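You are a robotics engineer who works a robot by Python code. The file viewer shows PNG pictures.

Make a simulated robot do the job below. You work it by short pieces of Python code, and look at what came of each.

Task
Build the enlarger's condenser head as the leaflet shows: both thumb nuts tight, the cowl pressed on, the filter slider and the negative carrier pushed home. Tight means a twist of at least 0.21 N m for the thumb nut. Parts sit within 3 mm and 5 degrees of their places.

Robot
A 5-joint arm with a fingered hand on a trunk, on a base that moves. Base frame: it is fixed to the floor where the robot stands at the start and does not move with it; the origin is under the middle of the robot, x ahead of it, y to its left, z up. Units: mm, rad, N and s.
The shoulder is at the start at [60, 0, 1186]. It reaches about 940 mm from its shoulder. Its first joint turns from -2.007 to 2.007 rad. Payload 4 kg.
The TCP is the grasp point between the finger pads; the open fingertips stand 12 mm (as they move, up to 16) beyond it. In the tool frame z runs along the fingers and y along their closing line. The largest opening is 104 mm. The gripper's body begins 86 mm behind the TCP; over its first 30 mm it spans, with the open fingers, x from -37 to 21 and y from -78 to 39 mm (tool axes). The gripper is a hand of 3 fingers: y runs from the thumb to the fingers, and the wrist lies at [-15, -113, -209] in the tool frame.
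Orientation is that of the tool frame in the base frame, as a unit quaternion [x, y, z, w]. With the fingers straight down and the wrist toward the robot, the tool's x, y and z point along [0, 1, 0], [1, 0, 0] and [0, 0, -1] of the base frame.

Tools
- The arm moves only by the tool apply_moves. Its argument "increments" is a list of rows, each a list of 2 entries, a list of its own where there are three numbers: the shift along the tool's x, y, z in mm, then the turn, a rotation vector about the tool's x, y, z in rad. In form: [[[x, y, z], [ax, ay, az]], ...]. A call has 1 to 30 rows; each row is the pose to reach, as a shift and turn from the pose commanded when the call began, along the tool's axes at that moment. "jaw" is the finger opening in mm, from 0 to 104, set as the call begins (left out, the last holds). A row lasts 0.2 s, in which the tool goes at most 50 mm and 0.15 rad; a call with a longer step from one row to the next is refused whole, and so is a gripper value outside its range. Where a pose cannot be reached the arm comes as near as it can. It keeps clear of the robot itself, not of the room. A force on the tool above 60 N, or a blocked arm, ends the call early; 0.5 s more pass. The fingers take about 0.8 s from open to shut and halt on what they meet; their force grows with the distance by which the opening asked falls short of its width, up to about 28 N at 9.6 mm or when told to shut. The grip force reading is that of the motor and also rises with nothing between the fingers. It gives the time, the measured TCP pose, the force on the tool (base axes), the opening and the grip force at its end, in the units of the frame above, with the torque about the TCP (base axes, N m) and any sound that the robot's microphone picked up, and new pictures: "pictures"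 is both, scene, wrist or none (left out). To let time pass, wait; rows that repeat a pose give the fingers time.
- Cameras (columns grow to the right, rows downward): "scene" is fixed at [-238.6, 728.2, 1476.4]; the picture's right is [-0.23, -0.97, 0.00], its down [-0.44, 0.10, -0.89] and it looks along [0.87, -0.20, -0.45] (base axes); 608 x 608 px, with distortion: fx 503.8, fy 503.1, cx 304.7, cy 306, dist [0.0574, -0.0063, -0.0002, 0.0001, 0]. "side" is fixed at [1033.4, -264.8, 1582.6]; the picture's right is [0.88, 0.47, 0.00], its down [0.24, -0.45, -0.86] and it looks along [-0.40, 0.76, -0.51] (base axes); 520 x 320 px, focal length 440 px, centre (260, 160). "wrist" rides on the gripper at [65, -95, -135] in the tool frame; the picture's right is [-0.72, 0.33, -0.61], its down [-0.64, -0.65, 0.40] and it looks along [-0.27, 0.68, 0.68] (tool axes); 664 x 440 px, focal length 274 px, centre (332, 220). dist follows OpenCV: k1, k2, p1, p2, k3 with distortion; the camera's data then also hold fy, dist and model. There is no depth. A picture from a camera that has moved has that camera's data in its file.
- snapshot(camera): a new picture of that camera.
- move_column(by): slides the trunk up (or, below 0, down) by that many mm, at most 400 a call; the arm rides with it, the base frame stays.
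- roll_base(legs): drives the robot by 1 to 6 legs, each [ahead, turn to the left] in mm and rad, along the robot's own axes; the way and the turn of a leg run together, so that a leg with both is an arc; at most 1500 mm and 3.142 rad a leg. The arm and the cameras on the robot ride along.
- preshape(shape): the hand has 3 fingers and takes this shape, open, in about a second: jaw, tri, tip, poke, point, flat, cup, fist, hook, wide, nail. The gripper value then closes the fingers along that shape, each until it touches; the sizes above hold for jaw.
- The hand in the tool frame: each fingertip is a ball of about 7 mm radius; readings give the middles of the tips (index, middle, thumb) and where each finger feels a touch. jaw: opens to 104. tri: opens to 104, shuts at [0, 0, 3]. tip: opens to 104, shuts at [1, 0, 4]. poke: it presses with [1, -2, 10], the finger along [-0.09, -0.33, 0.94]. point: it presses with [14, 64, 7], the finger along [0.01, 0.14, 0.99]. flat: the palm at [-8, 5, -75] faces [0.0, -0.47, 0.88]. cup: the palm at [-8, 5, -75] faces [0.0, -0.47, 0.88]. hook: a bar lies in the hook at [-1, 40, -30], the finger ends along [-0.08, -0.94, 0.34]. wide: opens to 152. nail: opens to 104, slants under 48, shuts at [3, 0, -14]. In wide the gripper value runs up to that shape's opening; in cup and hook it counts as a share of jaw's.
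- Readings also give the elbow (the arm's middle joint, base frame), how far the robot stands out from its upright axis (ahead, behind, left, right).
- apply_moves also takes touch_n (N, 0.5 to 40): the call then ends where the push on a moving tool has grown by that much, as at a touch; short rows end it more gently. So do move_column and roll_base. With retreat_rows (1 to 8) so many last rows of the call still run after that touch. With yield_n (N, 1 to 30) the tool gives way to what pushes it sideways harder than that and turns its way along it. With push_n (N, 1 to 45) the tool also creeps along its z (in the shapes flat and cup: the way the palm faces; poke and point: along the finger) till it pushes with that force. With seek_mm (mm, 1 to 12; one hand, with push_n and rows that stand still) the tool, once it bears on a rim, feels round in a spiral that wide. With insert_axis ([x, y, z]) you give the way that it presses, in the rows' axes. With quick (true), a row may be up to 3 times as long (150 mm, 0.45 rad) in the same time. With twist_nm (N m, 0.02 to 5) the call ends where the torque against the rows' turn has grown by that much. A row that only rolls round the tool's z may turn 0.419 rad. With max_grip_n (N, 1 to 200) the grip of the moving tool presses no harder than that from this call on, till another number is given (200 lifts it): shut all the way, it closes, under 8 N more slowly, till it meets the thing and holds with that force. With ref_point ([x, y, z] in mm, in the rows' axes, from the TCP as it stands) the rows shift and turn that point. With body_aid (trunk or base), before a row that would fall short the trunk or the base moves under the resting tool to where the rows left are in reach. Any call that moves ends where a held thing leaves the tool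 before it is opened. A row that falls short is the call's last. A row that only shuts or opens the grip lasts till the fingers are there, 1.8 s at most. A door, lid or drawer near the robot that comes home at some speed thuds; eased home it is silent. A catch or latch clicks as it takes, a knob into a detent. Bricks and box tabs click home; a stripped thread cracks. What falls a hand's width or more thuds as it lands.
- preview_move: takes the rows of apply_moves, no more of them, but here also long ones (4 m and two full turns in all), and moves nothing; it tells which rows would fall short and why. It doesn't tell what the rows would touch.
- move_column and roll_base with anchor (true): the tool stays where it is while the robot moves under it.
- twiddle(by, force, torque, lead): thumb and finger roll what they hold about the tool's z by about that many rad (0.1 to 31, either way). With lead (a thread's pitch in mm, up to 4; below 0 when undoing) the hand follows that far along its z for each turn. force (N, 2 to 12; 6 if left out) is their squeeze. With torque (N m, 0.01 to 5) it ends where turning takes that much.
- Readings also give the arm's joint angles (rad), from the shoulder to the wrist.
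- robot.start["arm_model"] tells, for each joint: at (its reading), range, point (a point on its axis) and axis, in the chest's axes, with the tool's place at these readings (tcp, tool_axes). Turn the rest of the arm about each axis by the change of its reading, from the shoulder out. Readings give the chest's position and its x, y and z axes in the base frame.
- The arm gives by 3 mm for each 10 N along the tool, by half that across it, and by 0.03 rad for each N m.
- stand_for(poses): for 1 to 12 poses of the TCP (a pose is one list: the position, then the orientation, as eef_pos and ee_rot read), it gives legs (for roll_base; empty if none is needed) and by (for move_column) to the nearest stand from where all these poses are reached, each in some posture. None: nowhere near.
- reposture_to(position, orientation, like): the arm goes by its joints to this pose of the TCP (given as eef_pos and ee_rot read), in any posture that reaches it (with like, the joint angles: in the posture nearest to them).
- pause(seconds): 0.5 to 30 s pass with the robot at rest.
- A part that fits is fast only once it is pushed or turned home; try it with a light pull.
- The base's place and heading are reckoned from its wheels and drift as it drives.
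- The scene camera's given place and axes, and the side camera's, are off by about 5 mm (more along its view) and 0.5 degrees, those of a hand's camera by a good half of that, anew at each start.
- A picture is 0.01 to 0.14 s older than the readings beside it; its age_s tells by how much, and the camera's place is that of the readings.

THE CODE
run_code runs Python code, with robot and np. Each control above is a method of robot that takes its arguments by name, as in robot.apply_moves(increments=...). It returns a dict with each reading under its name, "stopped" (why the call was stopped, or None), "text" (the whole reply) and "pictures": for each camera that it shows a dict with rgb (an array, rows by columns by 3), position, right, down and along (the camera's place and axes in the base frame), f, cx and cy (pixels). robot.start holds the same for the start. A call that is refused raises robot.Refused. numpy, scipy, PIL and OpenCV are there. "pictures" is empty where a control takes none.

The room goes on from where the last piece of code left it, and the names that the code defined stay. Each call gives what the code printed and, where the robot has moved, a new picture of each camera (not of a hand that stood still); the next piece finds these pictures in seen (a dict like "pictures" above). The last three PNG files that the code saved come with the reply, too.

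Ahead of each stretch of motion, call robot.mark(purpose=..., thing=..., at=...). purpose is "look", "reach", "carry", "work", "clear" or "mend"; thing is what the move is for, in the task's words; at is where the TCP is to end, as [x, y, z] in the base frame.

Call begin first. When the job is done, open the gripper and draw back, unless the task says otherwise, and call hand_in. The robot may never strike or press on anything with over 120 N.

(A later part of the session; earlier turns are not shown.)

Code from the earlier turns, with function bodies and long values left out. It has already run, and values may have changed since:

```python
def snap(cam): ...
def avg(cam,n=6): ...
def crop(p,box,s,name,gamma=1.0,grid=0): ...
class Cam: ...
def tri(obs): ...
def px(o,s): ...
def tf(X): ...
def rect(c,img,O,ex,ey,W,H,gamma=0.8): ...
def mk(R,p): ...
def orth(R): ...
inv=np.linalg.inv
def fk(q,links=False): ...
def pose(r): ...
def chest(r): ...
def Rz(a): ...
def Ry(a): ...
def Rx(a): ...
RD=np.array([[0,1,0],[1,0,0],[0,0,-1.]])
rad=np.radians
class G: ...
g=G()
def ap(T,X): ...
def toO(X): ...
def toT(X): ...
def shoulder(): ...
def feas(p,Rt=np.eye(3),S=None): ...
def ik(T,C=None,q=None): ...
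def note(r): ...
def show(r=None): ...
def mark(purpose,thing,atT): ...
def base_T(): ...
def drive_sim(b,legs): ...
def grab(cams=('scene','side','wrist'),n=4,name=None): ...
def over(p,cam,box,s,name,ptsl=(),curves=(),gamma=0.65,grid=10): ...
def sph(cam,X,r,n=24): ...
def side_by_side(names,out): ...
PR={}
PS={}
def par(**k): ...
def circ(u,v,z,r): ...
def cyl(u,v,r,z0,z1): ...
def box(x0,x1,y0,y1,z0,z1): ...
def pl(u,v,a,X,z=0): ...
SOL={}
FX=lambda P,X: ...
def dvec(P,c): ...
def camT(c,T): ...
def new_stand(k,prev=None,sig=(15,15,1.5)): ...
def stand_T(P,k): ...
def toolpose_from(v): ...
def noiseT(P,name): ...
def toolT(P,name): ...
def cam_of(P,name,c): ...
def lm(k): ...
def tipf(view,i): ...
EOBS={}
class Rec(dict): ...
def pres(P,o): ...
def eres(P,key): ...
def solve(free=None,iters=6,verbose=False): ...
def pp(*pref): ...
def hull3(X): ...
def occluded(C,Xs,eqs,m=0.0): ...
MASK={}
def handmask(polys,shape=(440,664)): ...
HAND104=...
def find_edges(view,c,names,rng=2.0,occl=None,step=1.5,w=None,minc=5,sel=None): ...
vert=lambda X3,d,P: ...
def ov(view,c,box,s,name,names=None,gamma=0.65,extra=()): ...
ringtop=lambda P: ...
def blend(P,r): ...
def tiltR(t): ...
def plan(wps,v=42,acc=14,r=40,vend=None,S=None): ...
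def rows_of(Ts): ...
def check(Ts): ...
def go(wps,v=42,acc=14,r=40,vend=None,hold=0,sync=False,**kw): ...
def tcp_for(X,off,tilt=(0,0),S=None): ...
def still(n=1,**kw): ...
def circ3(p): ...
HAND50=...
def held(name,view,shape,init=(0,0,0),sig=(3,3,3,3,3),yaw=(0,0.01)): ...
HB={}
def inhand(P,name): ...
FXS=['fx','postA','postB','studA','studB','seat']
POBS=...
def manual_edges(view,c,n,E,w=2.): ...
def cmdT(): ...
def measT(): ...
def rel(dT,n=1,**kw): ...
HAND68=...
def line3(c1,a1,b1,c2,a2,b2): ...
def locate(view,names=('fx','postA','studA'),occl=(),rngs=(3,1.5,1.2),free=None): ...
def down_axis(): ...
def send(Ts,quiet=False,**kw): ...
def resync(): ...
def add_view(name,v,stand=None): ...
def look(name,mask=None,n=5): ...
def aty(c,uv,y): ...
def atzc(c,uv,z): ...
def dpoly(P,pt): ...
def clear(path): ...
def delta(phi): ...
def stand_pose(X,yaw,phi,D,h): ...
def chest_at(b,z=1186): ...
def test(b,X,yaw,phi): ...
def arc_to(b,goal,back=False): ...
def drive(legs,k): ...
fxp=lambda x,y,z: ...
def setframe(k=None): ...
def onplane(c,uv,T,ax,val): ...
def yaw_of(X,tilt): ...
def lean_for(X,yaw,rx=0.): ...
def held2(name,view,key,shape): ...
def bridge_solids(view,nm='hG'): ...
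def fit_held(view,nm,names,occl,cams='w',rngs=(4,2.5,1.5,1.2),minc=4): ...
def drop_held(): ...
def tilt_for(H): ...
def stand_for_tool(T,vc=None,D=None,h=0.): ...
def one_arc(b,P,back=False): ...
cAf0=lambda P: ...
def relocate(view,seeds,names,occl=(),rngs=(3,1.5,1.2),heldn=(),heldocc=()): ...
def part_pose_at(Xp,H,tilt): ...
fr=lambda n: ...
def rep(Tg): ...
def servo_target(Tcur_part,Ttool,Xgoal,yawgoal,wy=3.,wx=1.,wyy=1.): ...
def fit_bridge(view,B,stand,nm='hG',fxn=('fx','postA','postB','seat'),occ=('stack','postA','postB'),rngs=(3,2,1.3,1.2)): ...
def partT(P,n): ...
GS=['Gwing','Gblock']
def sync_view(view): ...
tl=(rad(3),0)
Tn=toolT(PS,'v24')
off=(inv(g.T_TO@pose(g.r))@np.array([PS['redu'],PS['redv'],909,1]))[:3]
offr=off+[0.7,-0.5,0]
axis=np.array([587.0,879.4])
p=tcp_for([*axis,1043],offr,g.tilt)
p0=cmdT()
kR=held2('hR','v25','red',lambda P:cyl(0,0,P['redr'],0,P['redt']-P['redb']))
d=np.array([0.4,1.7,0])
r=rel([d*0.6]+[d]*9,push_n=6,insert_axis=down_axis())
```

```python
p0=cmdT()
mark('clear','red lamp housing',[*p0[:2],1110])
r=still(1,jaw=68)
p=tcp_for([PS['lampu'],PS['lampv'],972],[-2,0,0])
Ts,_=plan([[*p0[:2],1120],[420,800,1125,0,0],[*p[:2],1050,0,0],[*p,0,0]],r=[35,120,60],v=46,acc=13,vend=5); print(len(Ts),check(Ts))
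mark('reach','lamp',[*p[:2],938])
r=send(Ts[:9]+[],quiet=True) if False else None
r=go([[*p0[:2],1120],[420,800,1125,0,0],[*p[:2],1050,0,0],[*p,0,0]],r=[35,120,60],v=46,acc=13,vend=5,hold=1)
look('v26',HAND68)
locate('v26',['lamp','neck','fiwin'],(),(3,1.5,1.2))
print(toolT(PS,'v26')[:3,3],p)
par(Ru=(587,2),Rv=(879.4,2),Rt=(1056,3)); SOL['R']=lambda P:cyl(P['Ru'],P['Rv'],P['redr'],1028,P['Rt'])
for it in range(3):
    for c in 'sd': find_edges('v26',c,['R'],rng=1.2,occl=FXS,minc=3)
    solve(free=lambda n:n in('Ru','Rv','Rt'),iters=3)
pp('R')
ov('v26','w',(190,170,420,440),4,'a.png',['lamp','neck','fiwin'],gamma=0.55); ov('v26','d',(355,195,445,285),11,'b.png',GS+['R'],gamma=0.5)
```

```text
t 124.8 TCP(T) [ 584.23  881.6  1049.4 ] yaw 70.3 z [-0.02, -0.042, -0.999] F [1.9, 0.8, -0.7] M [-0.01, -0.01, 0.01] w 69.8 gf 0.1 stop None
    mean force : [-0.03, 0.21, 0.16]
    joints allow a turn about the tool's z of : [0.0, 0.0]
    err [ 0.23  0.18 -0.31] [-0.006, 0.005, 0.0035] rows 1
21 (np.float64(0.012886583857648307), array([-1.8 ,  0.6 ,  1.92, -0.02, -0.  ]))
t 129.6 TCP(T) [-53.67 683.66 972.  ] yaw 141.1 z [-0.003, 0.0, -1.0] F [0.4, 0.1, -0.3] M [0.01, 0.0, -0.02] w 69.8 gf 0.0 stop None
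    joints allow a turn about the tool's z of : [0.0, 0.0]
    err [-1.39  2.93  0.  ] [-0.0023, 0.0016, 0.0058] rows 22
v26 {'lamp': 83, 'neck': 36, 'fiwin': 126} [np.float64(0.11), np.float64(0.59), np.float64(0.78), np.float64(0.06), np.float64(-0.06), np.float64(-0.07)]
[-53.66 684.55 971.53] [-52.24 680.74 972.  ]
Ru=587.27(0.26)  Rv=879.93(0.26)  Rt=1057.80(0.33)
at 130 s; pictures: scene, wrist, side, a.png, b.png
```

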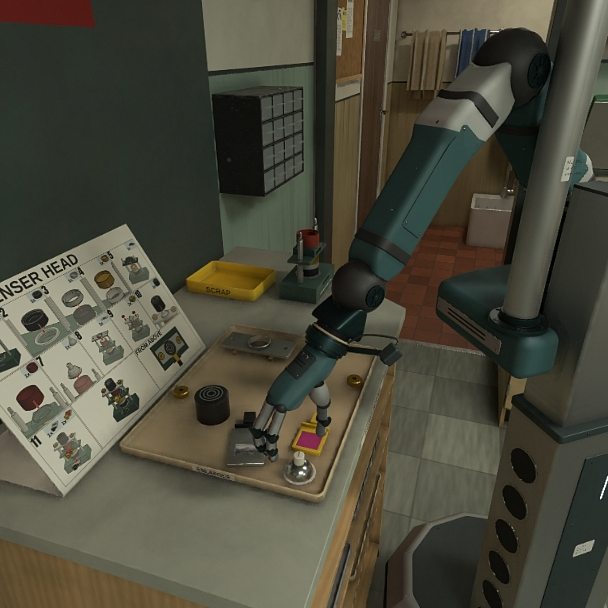

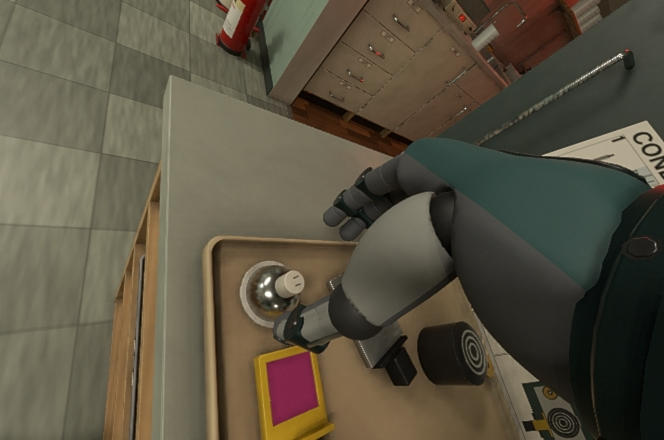

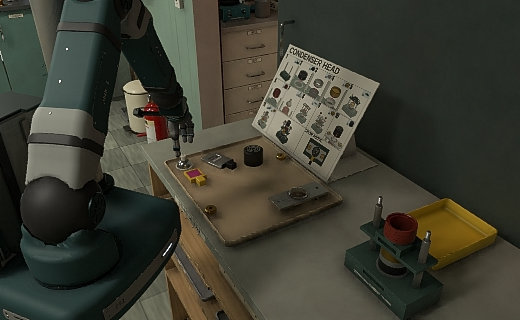

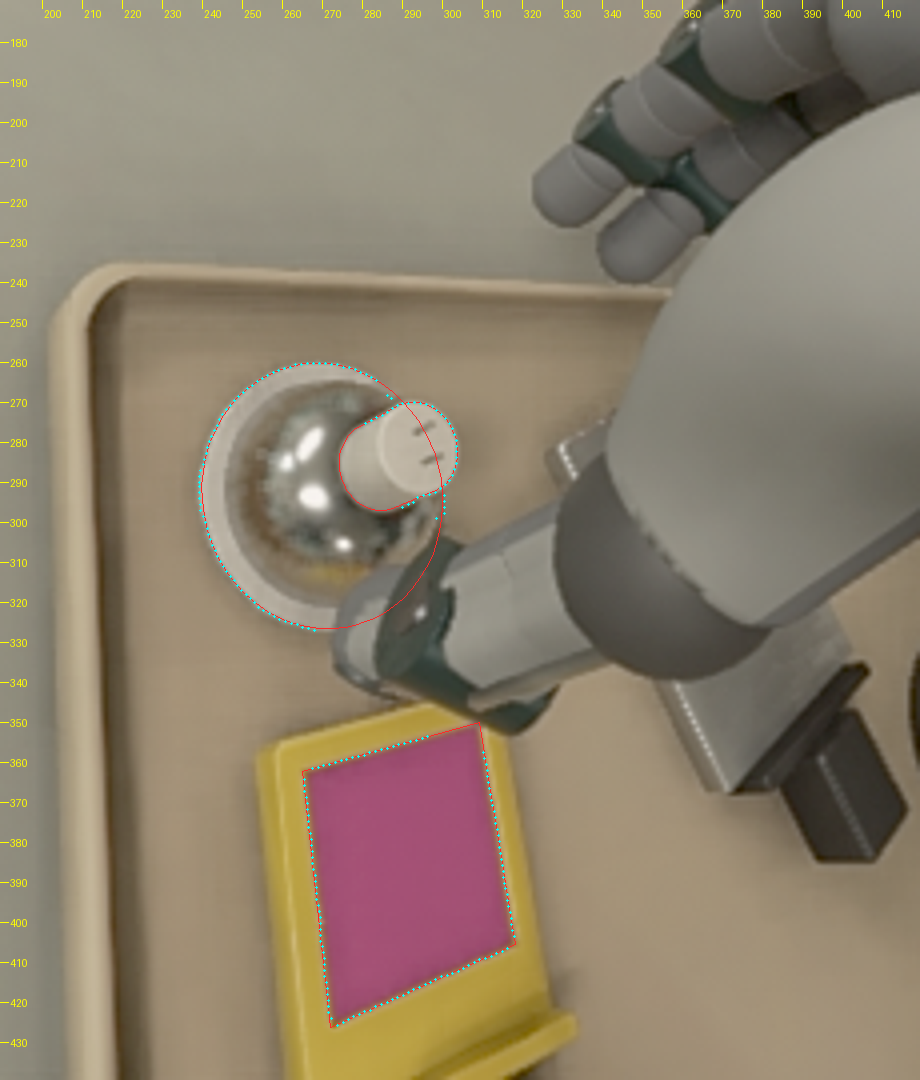

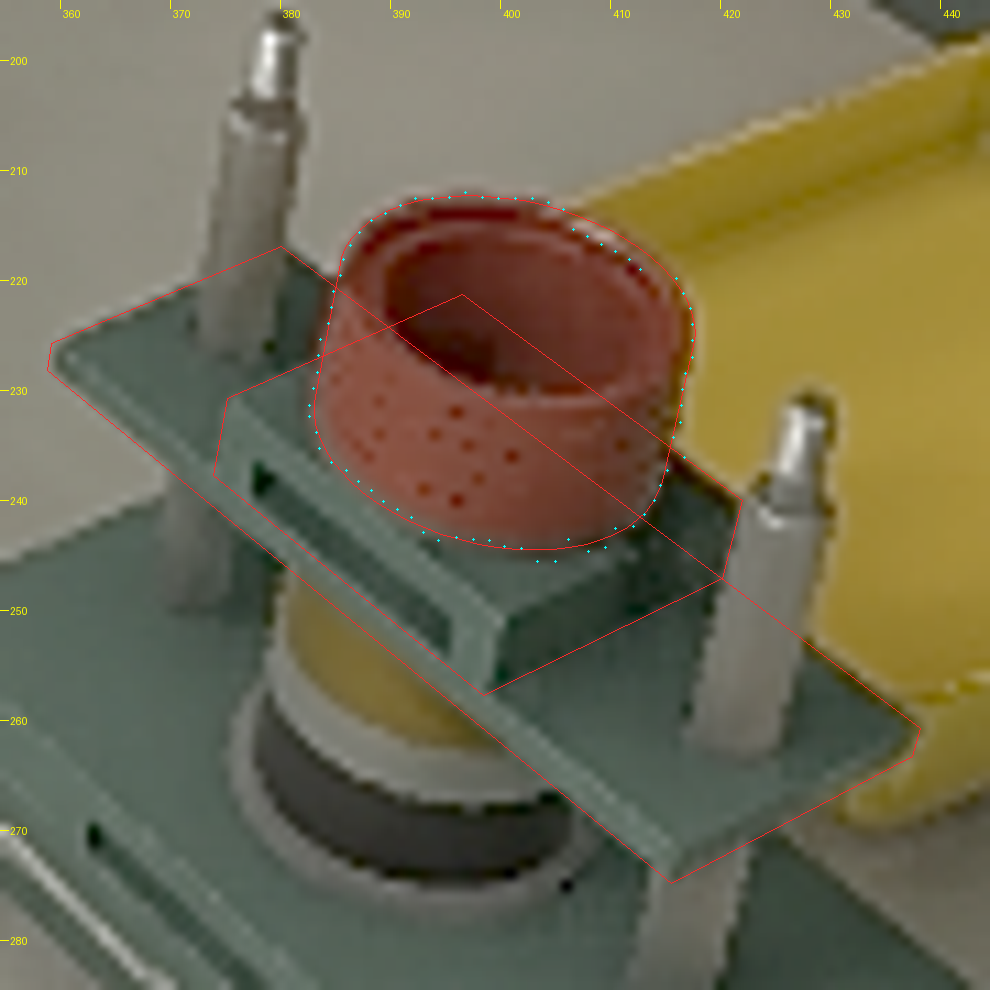

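```python
for k in list(EOBS):
    if k[2]=='R': EOBS.pop(k)
sync_view('v26')
p=tcp_for([PS['lampu'],PS['lampv'],938],[-1.8,0,0])
r=go([[*p[:2],958],p],acc=6,v=10,r=5,touch_n=3,jaw=36)
assert r['stopped'] is None
r=still(1,jaw=0,max_grip_n=12); print(r['fingertips'])
HAND15=handmask([[(664,175),(600,165),(500,145),(420,133),(400,148),(358,172),(322,212),(308,245),(300,270),(293,285),(296,305),(330,325),(345,338),(370,332),(455,280),(480,325),(530,375),(590,440),(664,440)]])
look('v27',HAND15,n=4)
locate('v27',['fiwin'],(),(3,1.5))
ov('v27','w',(240,200,400,360),6,'a.png',['lamp','neck'],gamma=0.55); ov('v27','s',(260,420,340,495),10,'b.png',['lamp','neck'],gamma=0.55)
```

```text
t 130.8 TCP(T) [-51.6  680.12 958.8 ] yaw 141.1 z [-0.004, -0.001, -1.0] F [0.3, -0.3, 0.3] M [-0.02, -0.04, -0.01] w 35.8 gf 0.0 stop None
    out of reach, approached as far as the arm can : row 3 (row 3: the arm would meet the robot's body; short by 9.0 mm and 0.0 rad)
    joints allow a turn about the tool's z of : [0.0, 0.0]
    err [  0.29  -0.89 -20.8 ] [-0.0027, 0.0036, 0.0053] rows 5
t 132.7 TCP(T) [-51.6  680.12 959.  ] yaw 141.1 z [-0.004, -0.001, -1.0] F [0.0, 0.2, -0.2] M [-0.01, -0.06, -0.02] w 0.0 gf 12.0 stop None
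    mean force : [-0.01, 0.0, 0.08]
    joints allow a turn about the tool's z of : [0.0, 0.0]
    err [  0.29  -0.89 -21.  ] [-0.0027, 0.0036, 0.0053] rows 1
[[5.9, 5.3, 4.0], [-11.1, 3.3, 2.5], [-0.4, -3.5, 2.2]]
v27 {'fiwin': 138} [np.float64(1.29), np.float64(0.7), np.float64(0.83), np.float64(0.05), np.float64(-0.12), np.float64(0.05)]
at 133 s; pictures: scene, wrist, side, a.png, b.png
```

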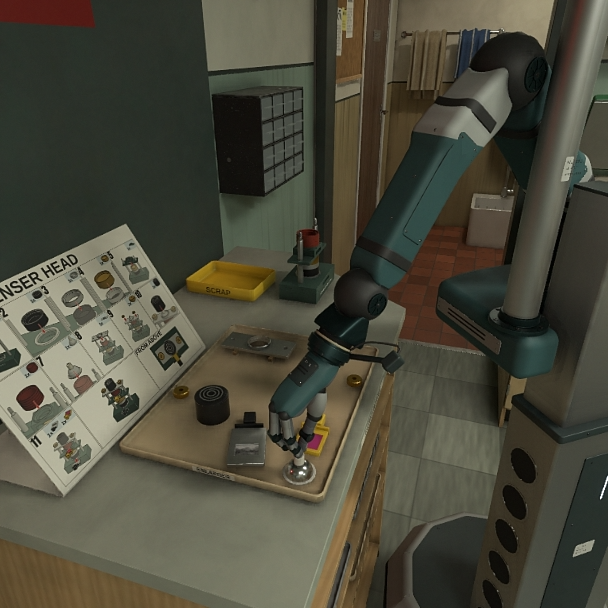

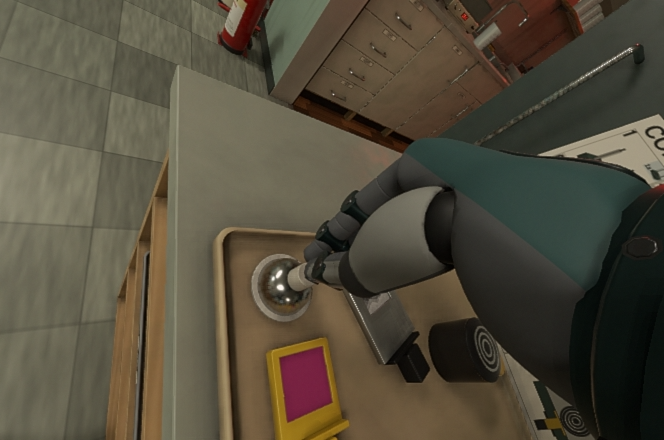

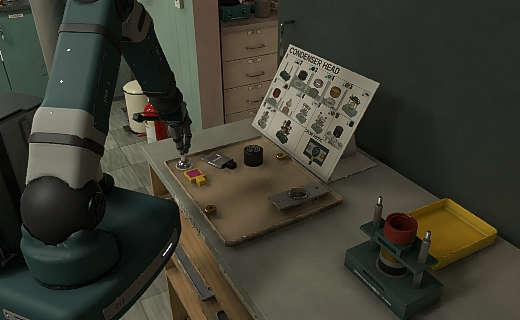

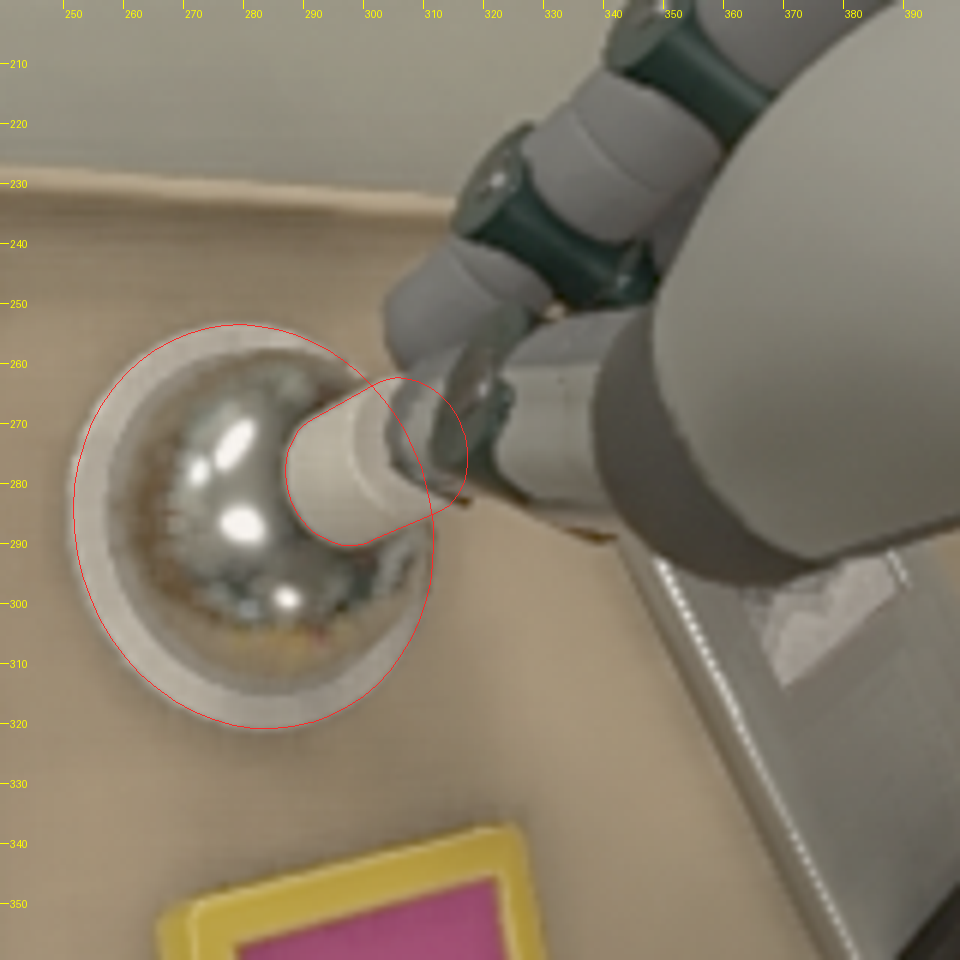

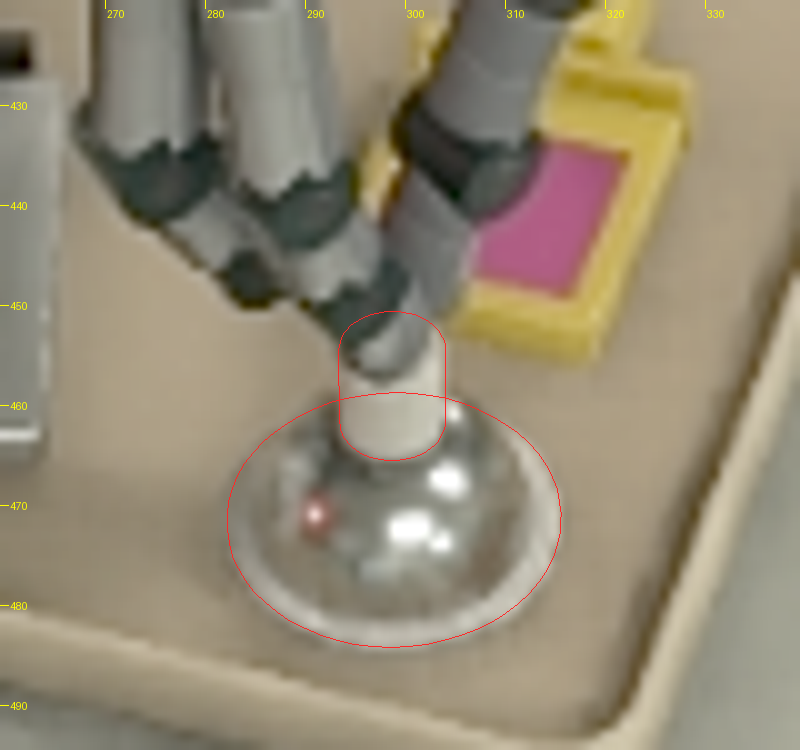

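```python
sync_view('v27')
def pv(Ts):
    t=robot.preview_move(increments=rows_of(Ts))['text']; return t.split('\n')[0]
for f in (0,3,5,8,12):
    tl=(0,rad(f)); p=tcp_for([PS['lampu'],PS['lampv'],934.5],[-1.8,0,3.5],tl)
    Ts,_=plan([[*p[:2],956,*tl],[*p,*tl],[*p[:2],932,*tl]],acc=6,v=10,r=3); print(f,np.round(check(Ts)[1],2),pv(Ts))
```

```text
0 [-1.8   0.69  1.91 -0.1  -0.  ] would fall short: row 1, 2, 3, 4 (row 1: the arm would meet the robot's body; short by 5.0 mm and 0.0 rad; the last pose is in reach with the trunk moved by 50.0 mm; with body_aid the robot looks for a place from which the rows are in reach)
3 [-1.8   0.69  1.91 -0.11  0.09] every row is in reach
5 [-1.79  0.69  1.92 -0.12  0.14] every row is in reach
8 [-1.79  0.69  1.93 -0.14  0.23] every row is in reach
12 [-1.78  0.69  1.95 -0.17  0.34] every row is in reach
at 133 s; pictures: scene, wrist, side
```

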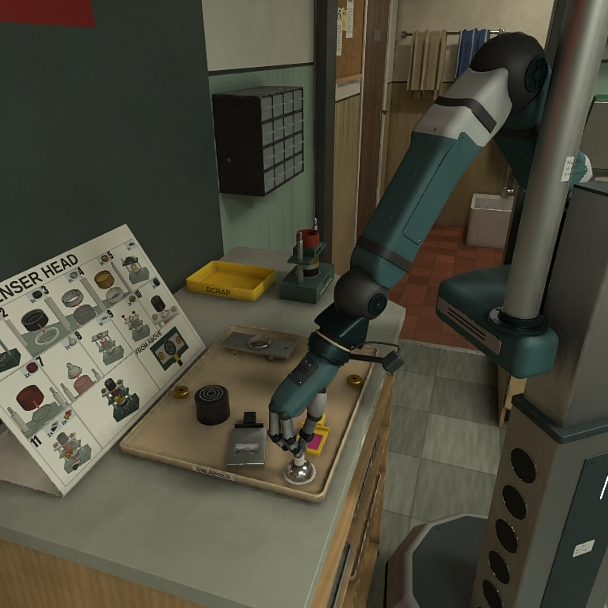

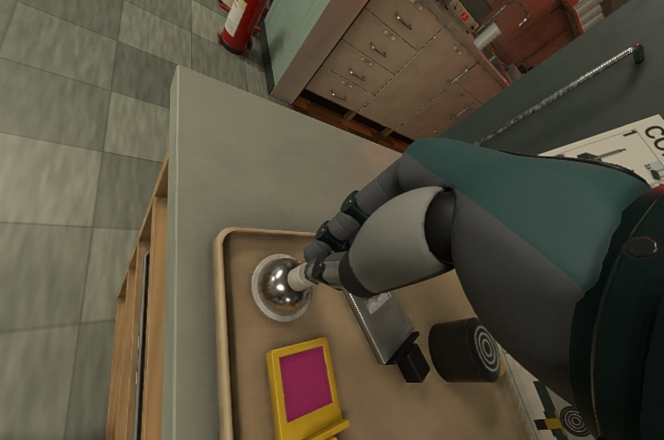

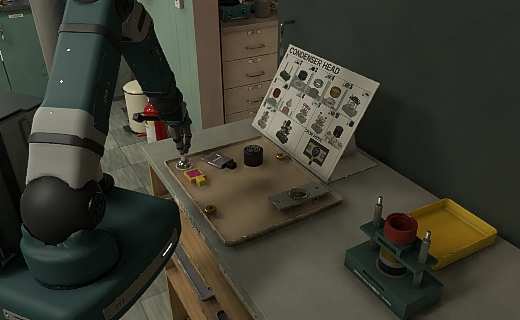

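```python
def go(wps,v=42,acc=14,r=40,vend=None,hold=0,pre=0,**kw):
    Ts,tl=plan(wps,v,acc,r,vend); Ts=[Ts[0]]*pre+Ts+[Ts[-1]]*hold; assert len(Ts)<=30,len(Ts)
    t=pv(Ts); assert t.startswith('every'),t
    res=send(Ts,**kw); g.tilt=tl
    assert not any('out of reach' in k for k in res),res['text']
    return res
tl=(0,rad(5)); p=tcp_for([PS['lampu'],PS['lampv'],934.5],[-1.8,0,3.5],tl)
mark('mend','lamp',p)
r=go([[*p[:2],962,*tl],[*p,*tl]],acc=4,v=8,r=2,touch_n=3,jaw=36)
assert r['stopped'] is None
r=still(1,jaw=0,max_grip_n=12); print(r['fingertips'])
look('v28',HAND15,n=4)
locate('v28',['fiwin'],(),(3,1.5))
ov('v28','w',(240,200,400,360),6,'a.png',['lamp','neck'],gamma=0.55); ov('v28','s',(260,420,340,495),10,'b.png',['lamp','neck'],gamma=0.55)
```

```text
t 135.5 TCP(T) [-54.01 680.68 935.7 ] yaw 134.0 z [-0.067, -0.061, -0.996] F [-0.2, 0.6, -0.3] M [-0.01, 0.06, 0.0] w 33.2 gf 0.0 stop None
    joints allow a turn about the tool's z of : [0.0, 0.0]
    err [1.59 0.94 2.59] [-0.0032, 0.003, 0.0039] rows 11
t 136.8 TCP(T) [-52.83 679.63 938.3 ] yaw 134.0 z [-0.07, -0.06, -0.996] F [-0.7, 0.4, 1.8] M [0.07, 0.02, -0.04] w 8.9 gf 6.8 stop None
    mean force : [-0.28, -0.02, 0.7]
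    touch : [[0.9, 4.8, 6.7], [-8.2, 11.9, 12.0], [-1.5, -7.7, 3.3]]
    joints allow a turn about the tool's z of : [0.0, 0.0]
    err [ 1.7  -0.64 -0.01] [-0.0054, 0.0048, 0.0038] rows 1
[[5.6, 5.9, 3.6], [-12.3, 14.1, 4.6], [0.1, -12.2, 3.6]]
v28 {'fiwin': 147} [np.float64(-0.07), np.float64(0.03), np.float64(-0.18), np.float64(0.03), np.float64(0.0), np.float64(0.05)]
at 137 s; pictures: scene, wrist, side, a.png, b.png
```

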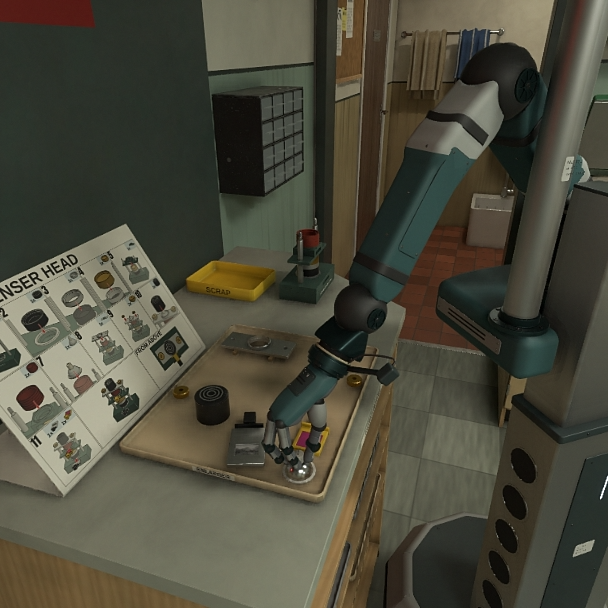

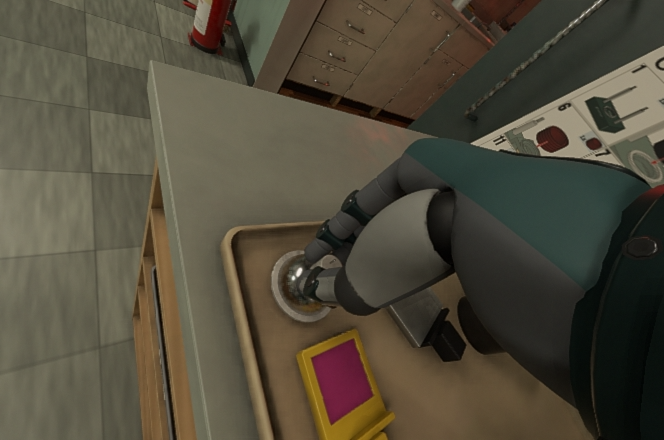

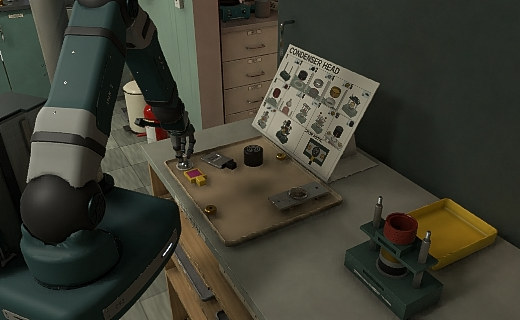

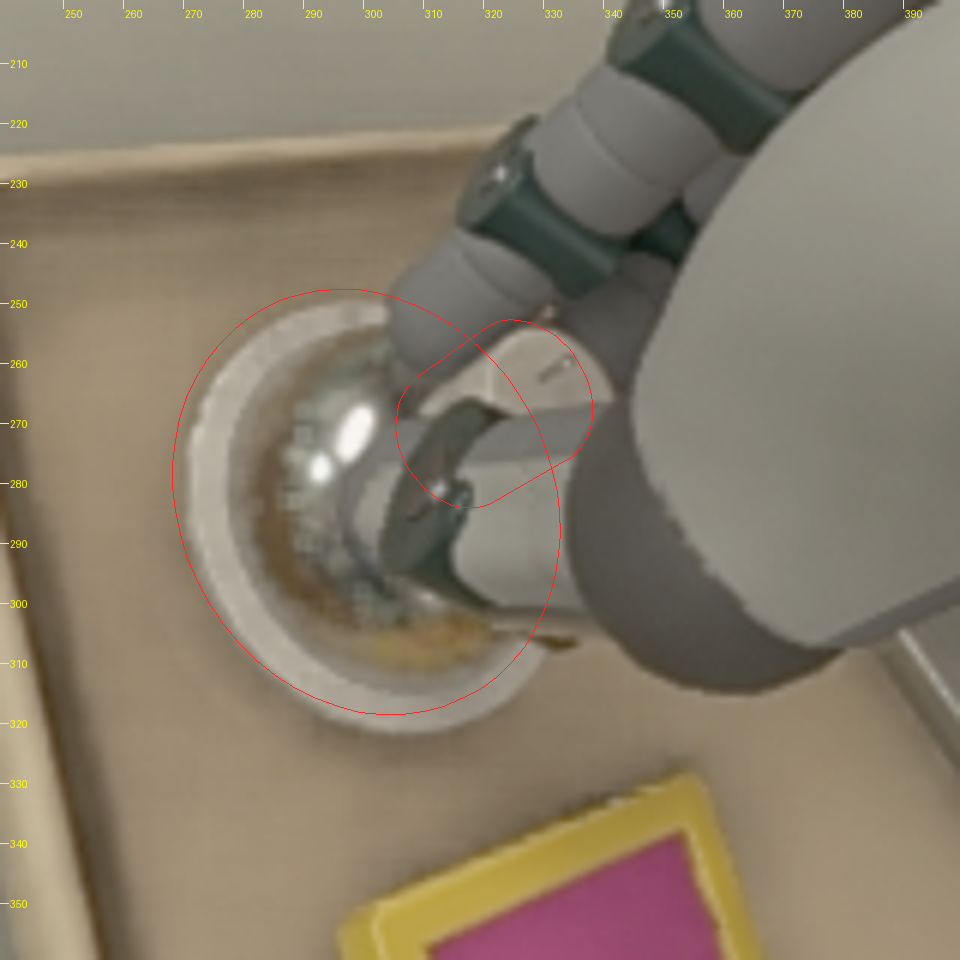

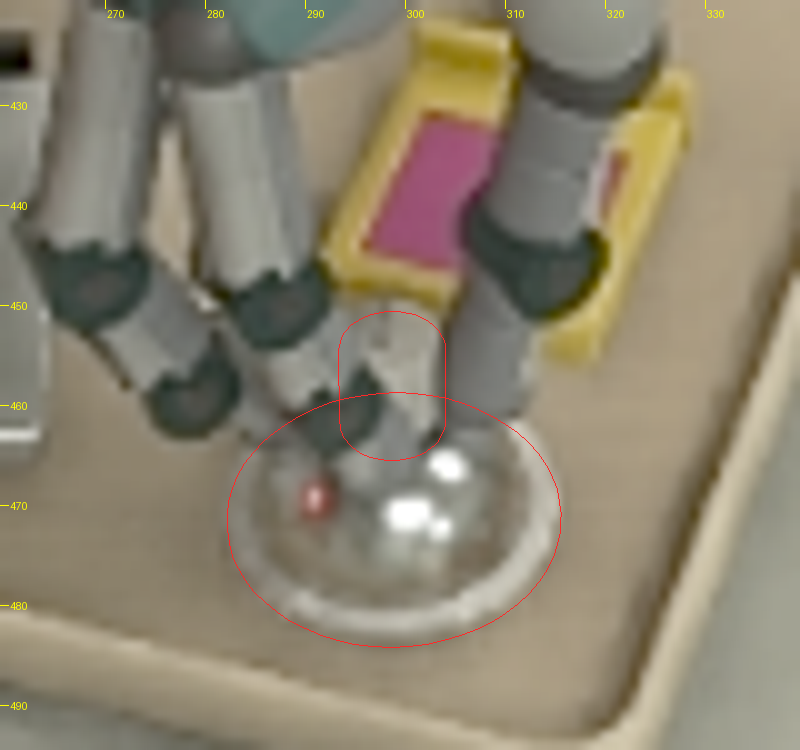

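```python
r=note(robot.preshape(shape='tri')); show(); print(r['fingertips'])
look('v29',HAND104,n=4)
for k in list(EOBS):
    if k[2] in('lamp','neck'): EOBS.pop(k)
POBS[:]=[o for o in POBS]
lamp_old=(PS['lampu'],PS['lampv'])
for n_ in ('lampr','lamph','neckr','neckh','z0'): PR[n_]=[PS[n_],0.05]
for rg in (4,2,1.2):
    find_edges('v29','w',['fiwin','lamp','neck'],rng=rg,minc=3); find_edges('v29','s',['lamp'],rng=1.5,minc=3,occl=['neck'])
    solve(free=lambda n:n.startswith('nv29_') or n in('lampu','lampv'),iters=3)
pp('lamp'); print(lamp_old); print(inv(toolT(PS,'v29'))@np.array([PS['lampu'],PS['lampv'],935,1]))
ov('v29','w',(240,180,400,400),5,'a.png',['lamp','neck'],gamma=0.55); ov('v29','s',(250,410,350,495),10,'b.png',['lamp','neck'],gamma=0.55)
```

```text
t 137.7 TCP(T) [-53.22 681.49 936.2 ] yaw 134.0 z [-0.067, -0.061, -0.996] F [0.5, 0.1, -0.1] M [0.02, 0.02, 0.03] w 97.9 gf 0.0 stop None
[[9.6, 58.0, 3.4], [-9.2, 55.5, 4.1], [-0.6, -56.7, 2.1]]
lampu=-49.85(0.14)  lampv=684.43(0.13)  lampr=25.14(0.00)  lamph=0.48(0.00)
(np.float64(-50.99563212823882), np.float64(682.3081465180032))
[-4.38  0.84  1.11  1.  ]
at 138 s; pictures: scene, wrist, side, a.png, b.png
```

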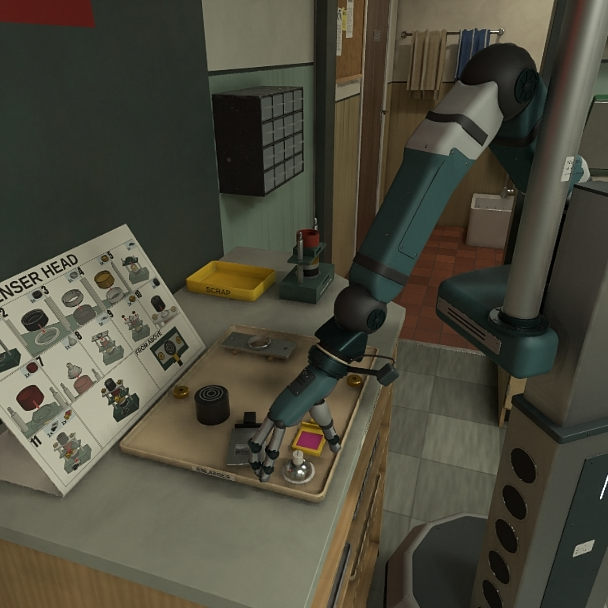

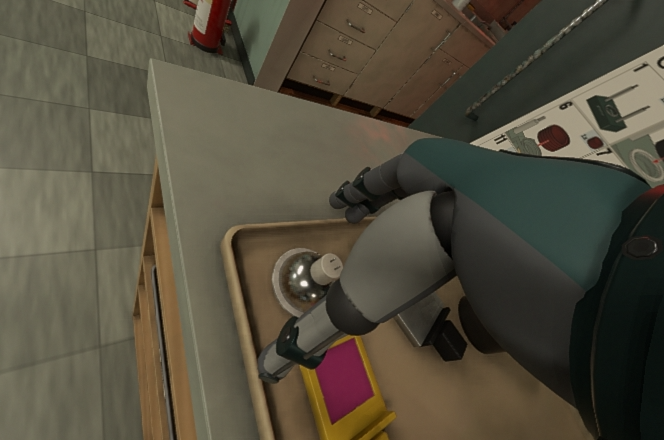

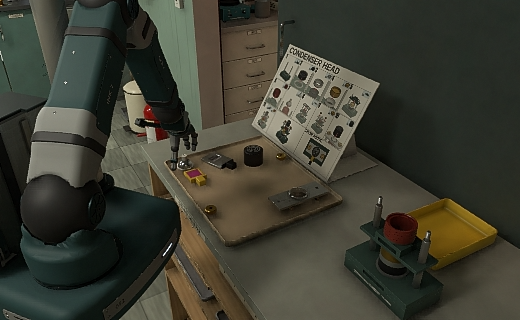

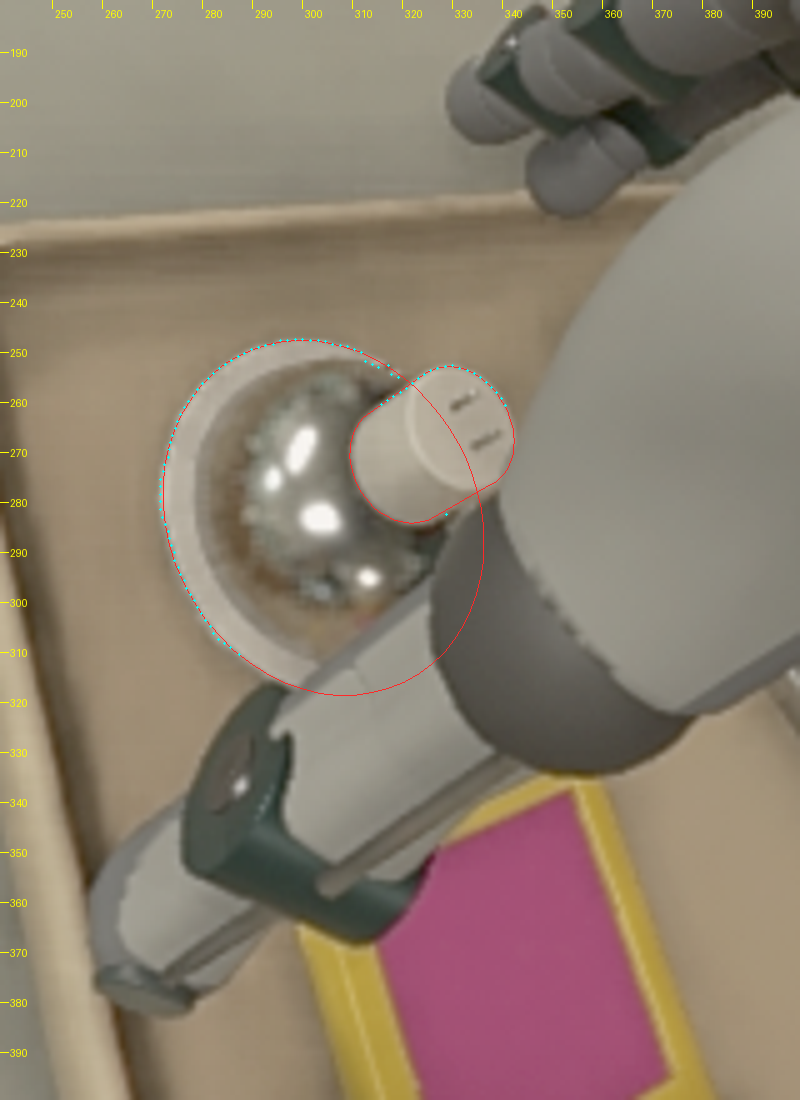

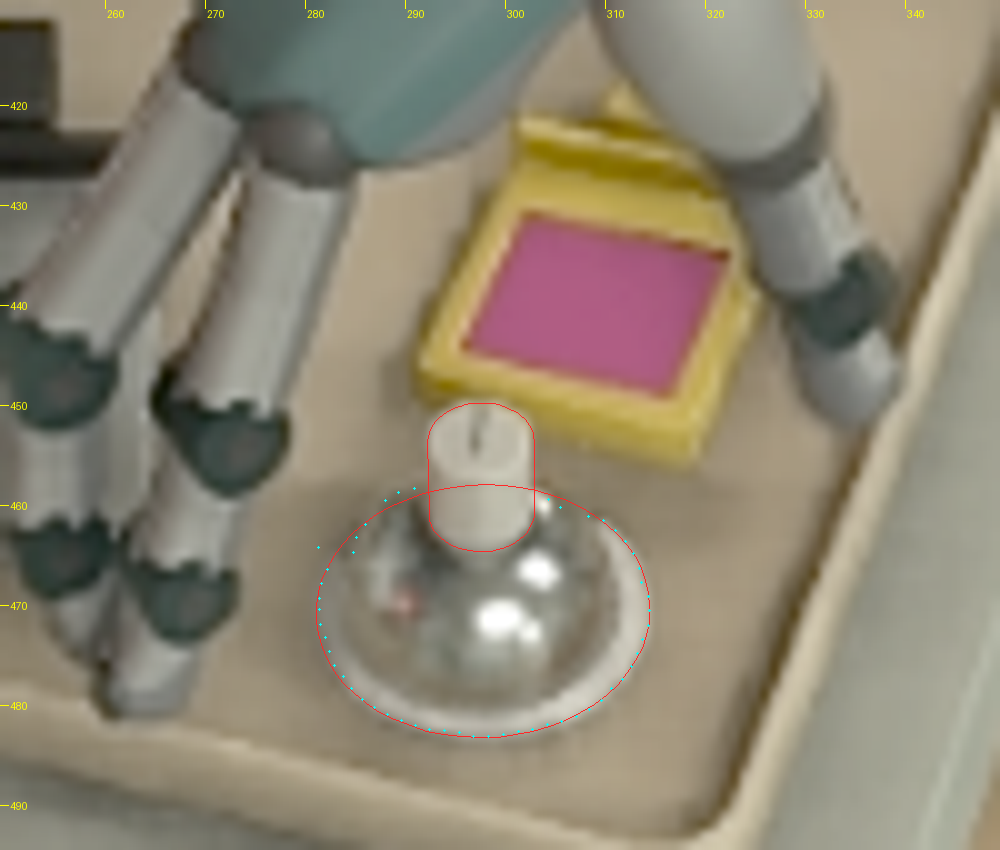

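```python
sync_view('v29'); g.cmd[2,3]+=1.0
p=tcp_for([PS['lampu'],PS['lampv'],936.3],[0,0,3.5],tl); print(p,cmdT())
r=go([p],acc=2,v=3,jaw=34,hold=1); print(r['fingertips'])
look('v30',HAND50,n=3); locate('v30',['fiwin'],(),(3,1.5))
e=(inv(toolT(PS,'v30'))@np.array([PS['lampu'],PS['lampv'],936.3,1]))[:3]; print(e)
assert abs(e[0])<2 and abs(e[2]-3.5)<2.2
r=still(1,jaw=0,max_grip_n=14); print(r['fingertips'])
look('v31',HAND15,n=4)
locate('v31',['fiwin'],(),(3,1.5))
ov('v31','w',(240,200,400,360),6,'a.png',['lamp','neck'],gamma=0.55); ov('v31','s',(260,420,340,495),10,'b.png',['lamp','neck'],gamma=0.55)
```

```text
[-49.63 684.65 939.79] [-52.32 680.86 937.5 ]
t 139.5 TCP(T) [-48.9  683.43 939.6 ] yaw 133.7 z [-0.07, -0.063, -0.996] F [0.2, -0.1, 0.1] M [0.0, 0.0, -0.01] w 38.5 gf 3.7 stop None
    joints allow a turn about the tool's z of : [0.0, 0.0]
    err [ 0.31 -1.38  0.21] [-0.0033, 0.0071, 0.0026] rows 4
[[9.3, 25.0, 3.2], [-8.8, 25.5, 3.6], [0.1, -26.7, 3.3]]
v30 {'fiwin': 126} [np.float64(-0.62), np.float64(1.43), np.float64(0.22), np.float64(0.07), np.float64(0.0), np.float64(0.08)]
[-0.92  1.2   3.25]
t 141.2 TCP(T) [-50.25 684.15 940.5 ] yaw 133.7 z [-0.07, -0.06, -0.996] F [0.4, 1.1, 2.4] M [0.07, -0.03, 0.0] w 5.2 gf 10.0 stop None
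    mean force : [-0.09, 0.25, 0.45]
    touch : [[5.5, 2.5, 3.9], [-5.7, 8.7, 10.4], [-0.8, -8.8, 3.1]]
    joints allow a turn about the tool's z of : [0.0, 0.0]
    err [ 0.85  0.07 -0.64] [-0.0051, 0.0048, 0.0025] rows 1
[[8.1, 6.0, 3.6], [-8.2, 10.8, 3.7], [-0.1, -13.4, 2.9]]
v31 {'fiwin': 144} [np.float64(0.48), np.float64(0.46), np.float64(0.62), np.float64(0.03), np.float64(-0.07), np.float64(0.09)]
at 141 s; pictures: scene, wrist, side, a.png, b.png
```

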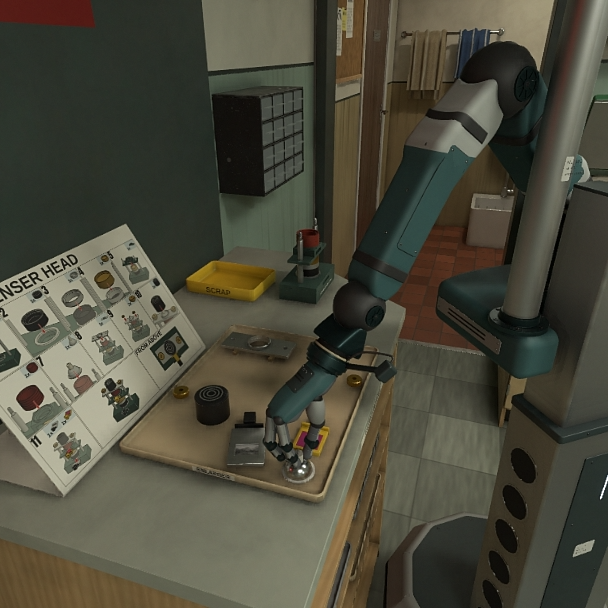

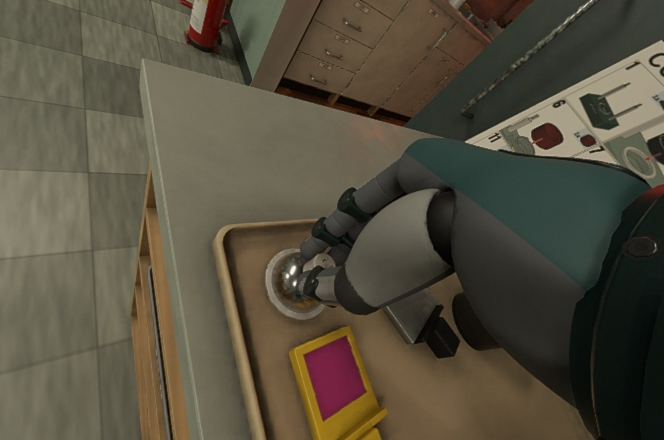

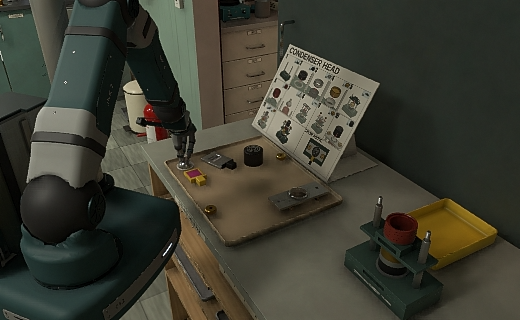

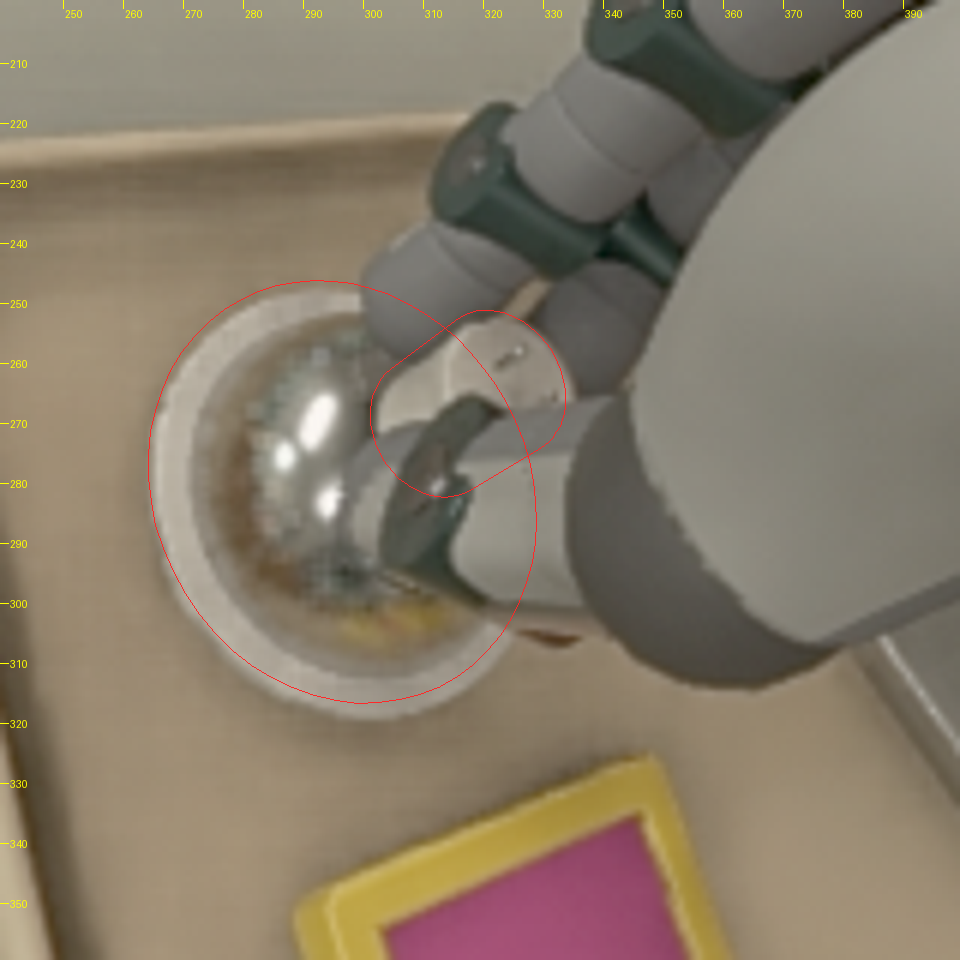

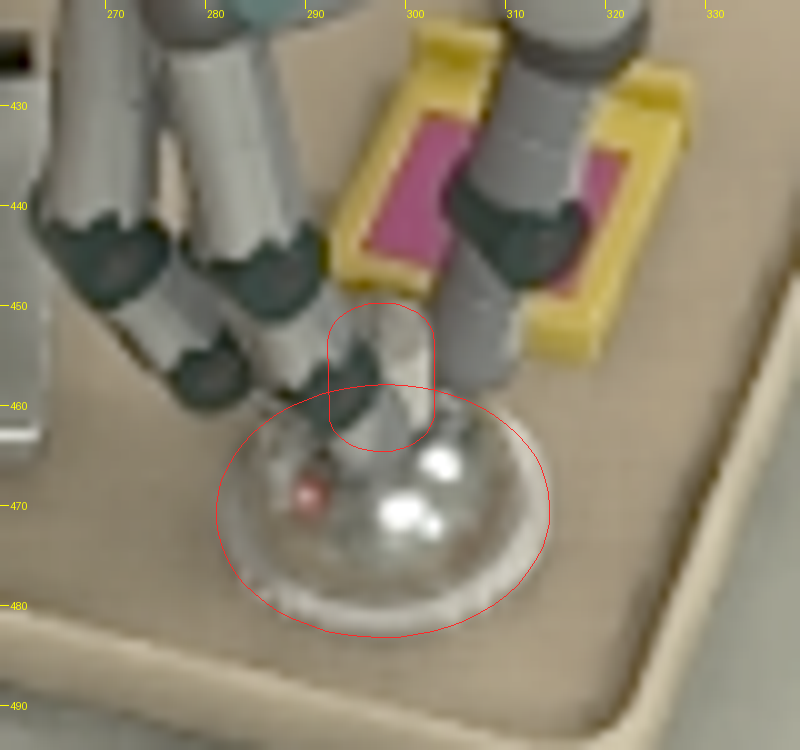

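```python
mark('carry','lamp',[586,880,1088])
p0=cmdT()
r=go([[*p0[:2],965]],acc=4,v=10); print(r['fingertips'])
look('v32',HAND15,n=4); locate('v32',['fiwin'],(),(3,1.5))
HB['hL']=(RD@tiltR(g.tilt)).T; o=(inv(toolT(PS,'v31'))@np.array([PS['lampu'],PS['lampv'],908.5,1]))[:3]; print(o)
par(hLx=(o[0],3),hLy=(o[1],3),hLz=(o[2],1.5),hLrx=(0,5),hLry=(0,5),hLrz=(0,.01))
def lamp_solids(view): return [held2('hL',view,'lamp',lambda P:cyl(0,0,P['lampr'],-0.25,0.25)),held2('hL',view,'neckt',lambda P:circ(0,0,P['z0']+P['neckh']-908.5,P['neckr']))]
L32=lamp_solids('v32')
ov('v32','w',(240,200,400,360),6,'a.png',L32,gamma=0.55); ov('v32','s',(255,405,335,485),10,'b.png',L32,gamma=0.55)
```

```text
t 142.5 TCP(T) [-49.96 682.46 963.3 ] yaw 133.7 z [-0.07, -0.063, -0.996] F [0.2, -1.4, 0.8] M [-0.03, -0.02, -0.02] w 4.2 gf 10.0 stop None
    touch : [[3.7, 4.4, 4.0], [-7.3, 6.6, 5.6], [-0.7, -8.1, 3.6]]
    joints allow a turn about the tool's z of : [0.0, 0.0]
    err [ 1.6  -1.34  1.85] [-0.0033, 0.0071, 0.0027] rows 5
[[8.1, 6.0, 3.6], [-9.0, 10.3, 4.2], [1.1, -13.0, 2.6]]
v32 {'fiwin': 135} [np.float64(0.17), np.float64(0.24), np.float64(0.39), np.float64(0.04), np.float64(-0.05), np.float64(0.02)]
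[-2.6   0.21 31.18]
at 143 s; pictures: scene, wrist, side, a.png, b.png
```

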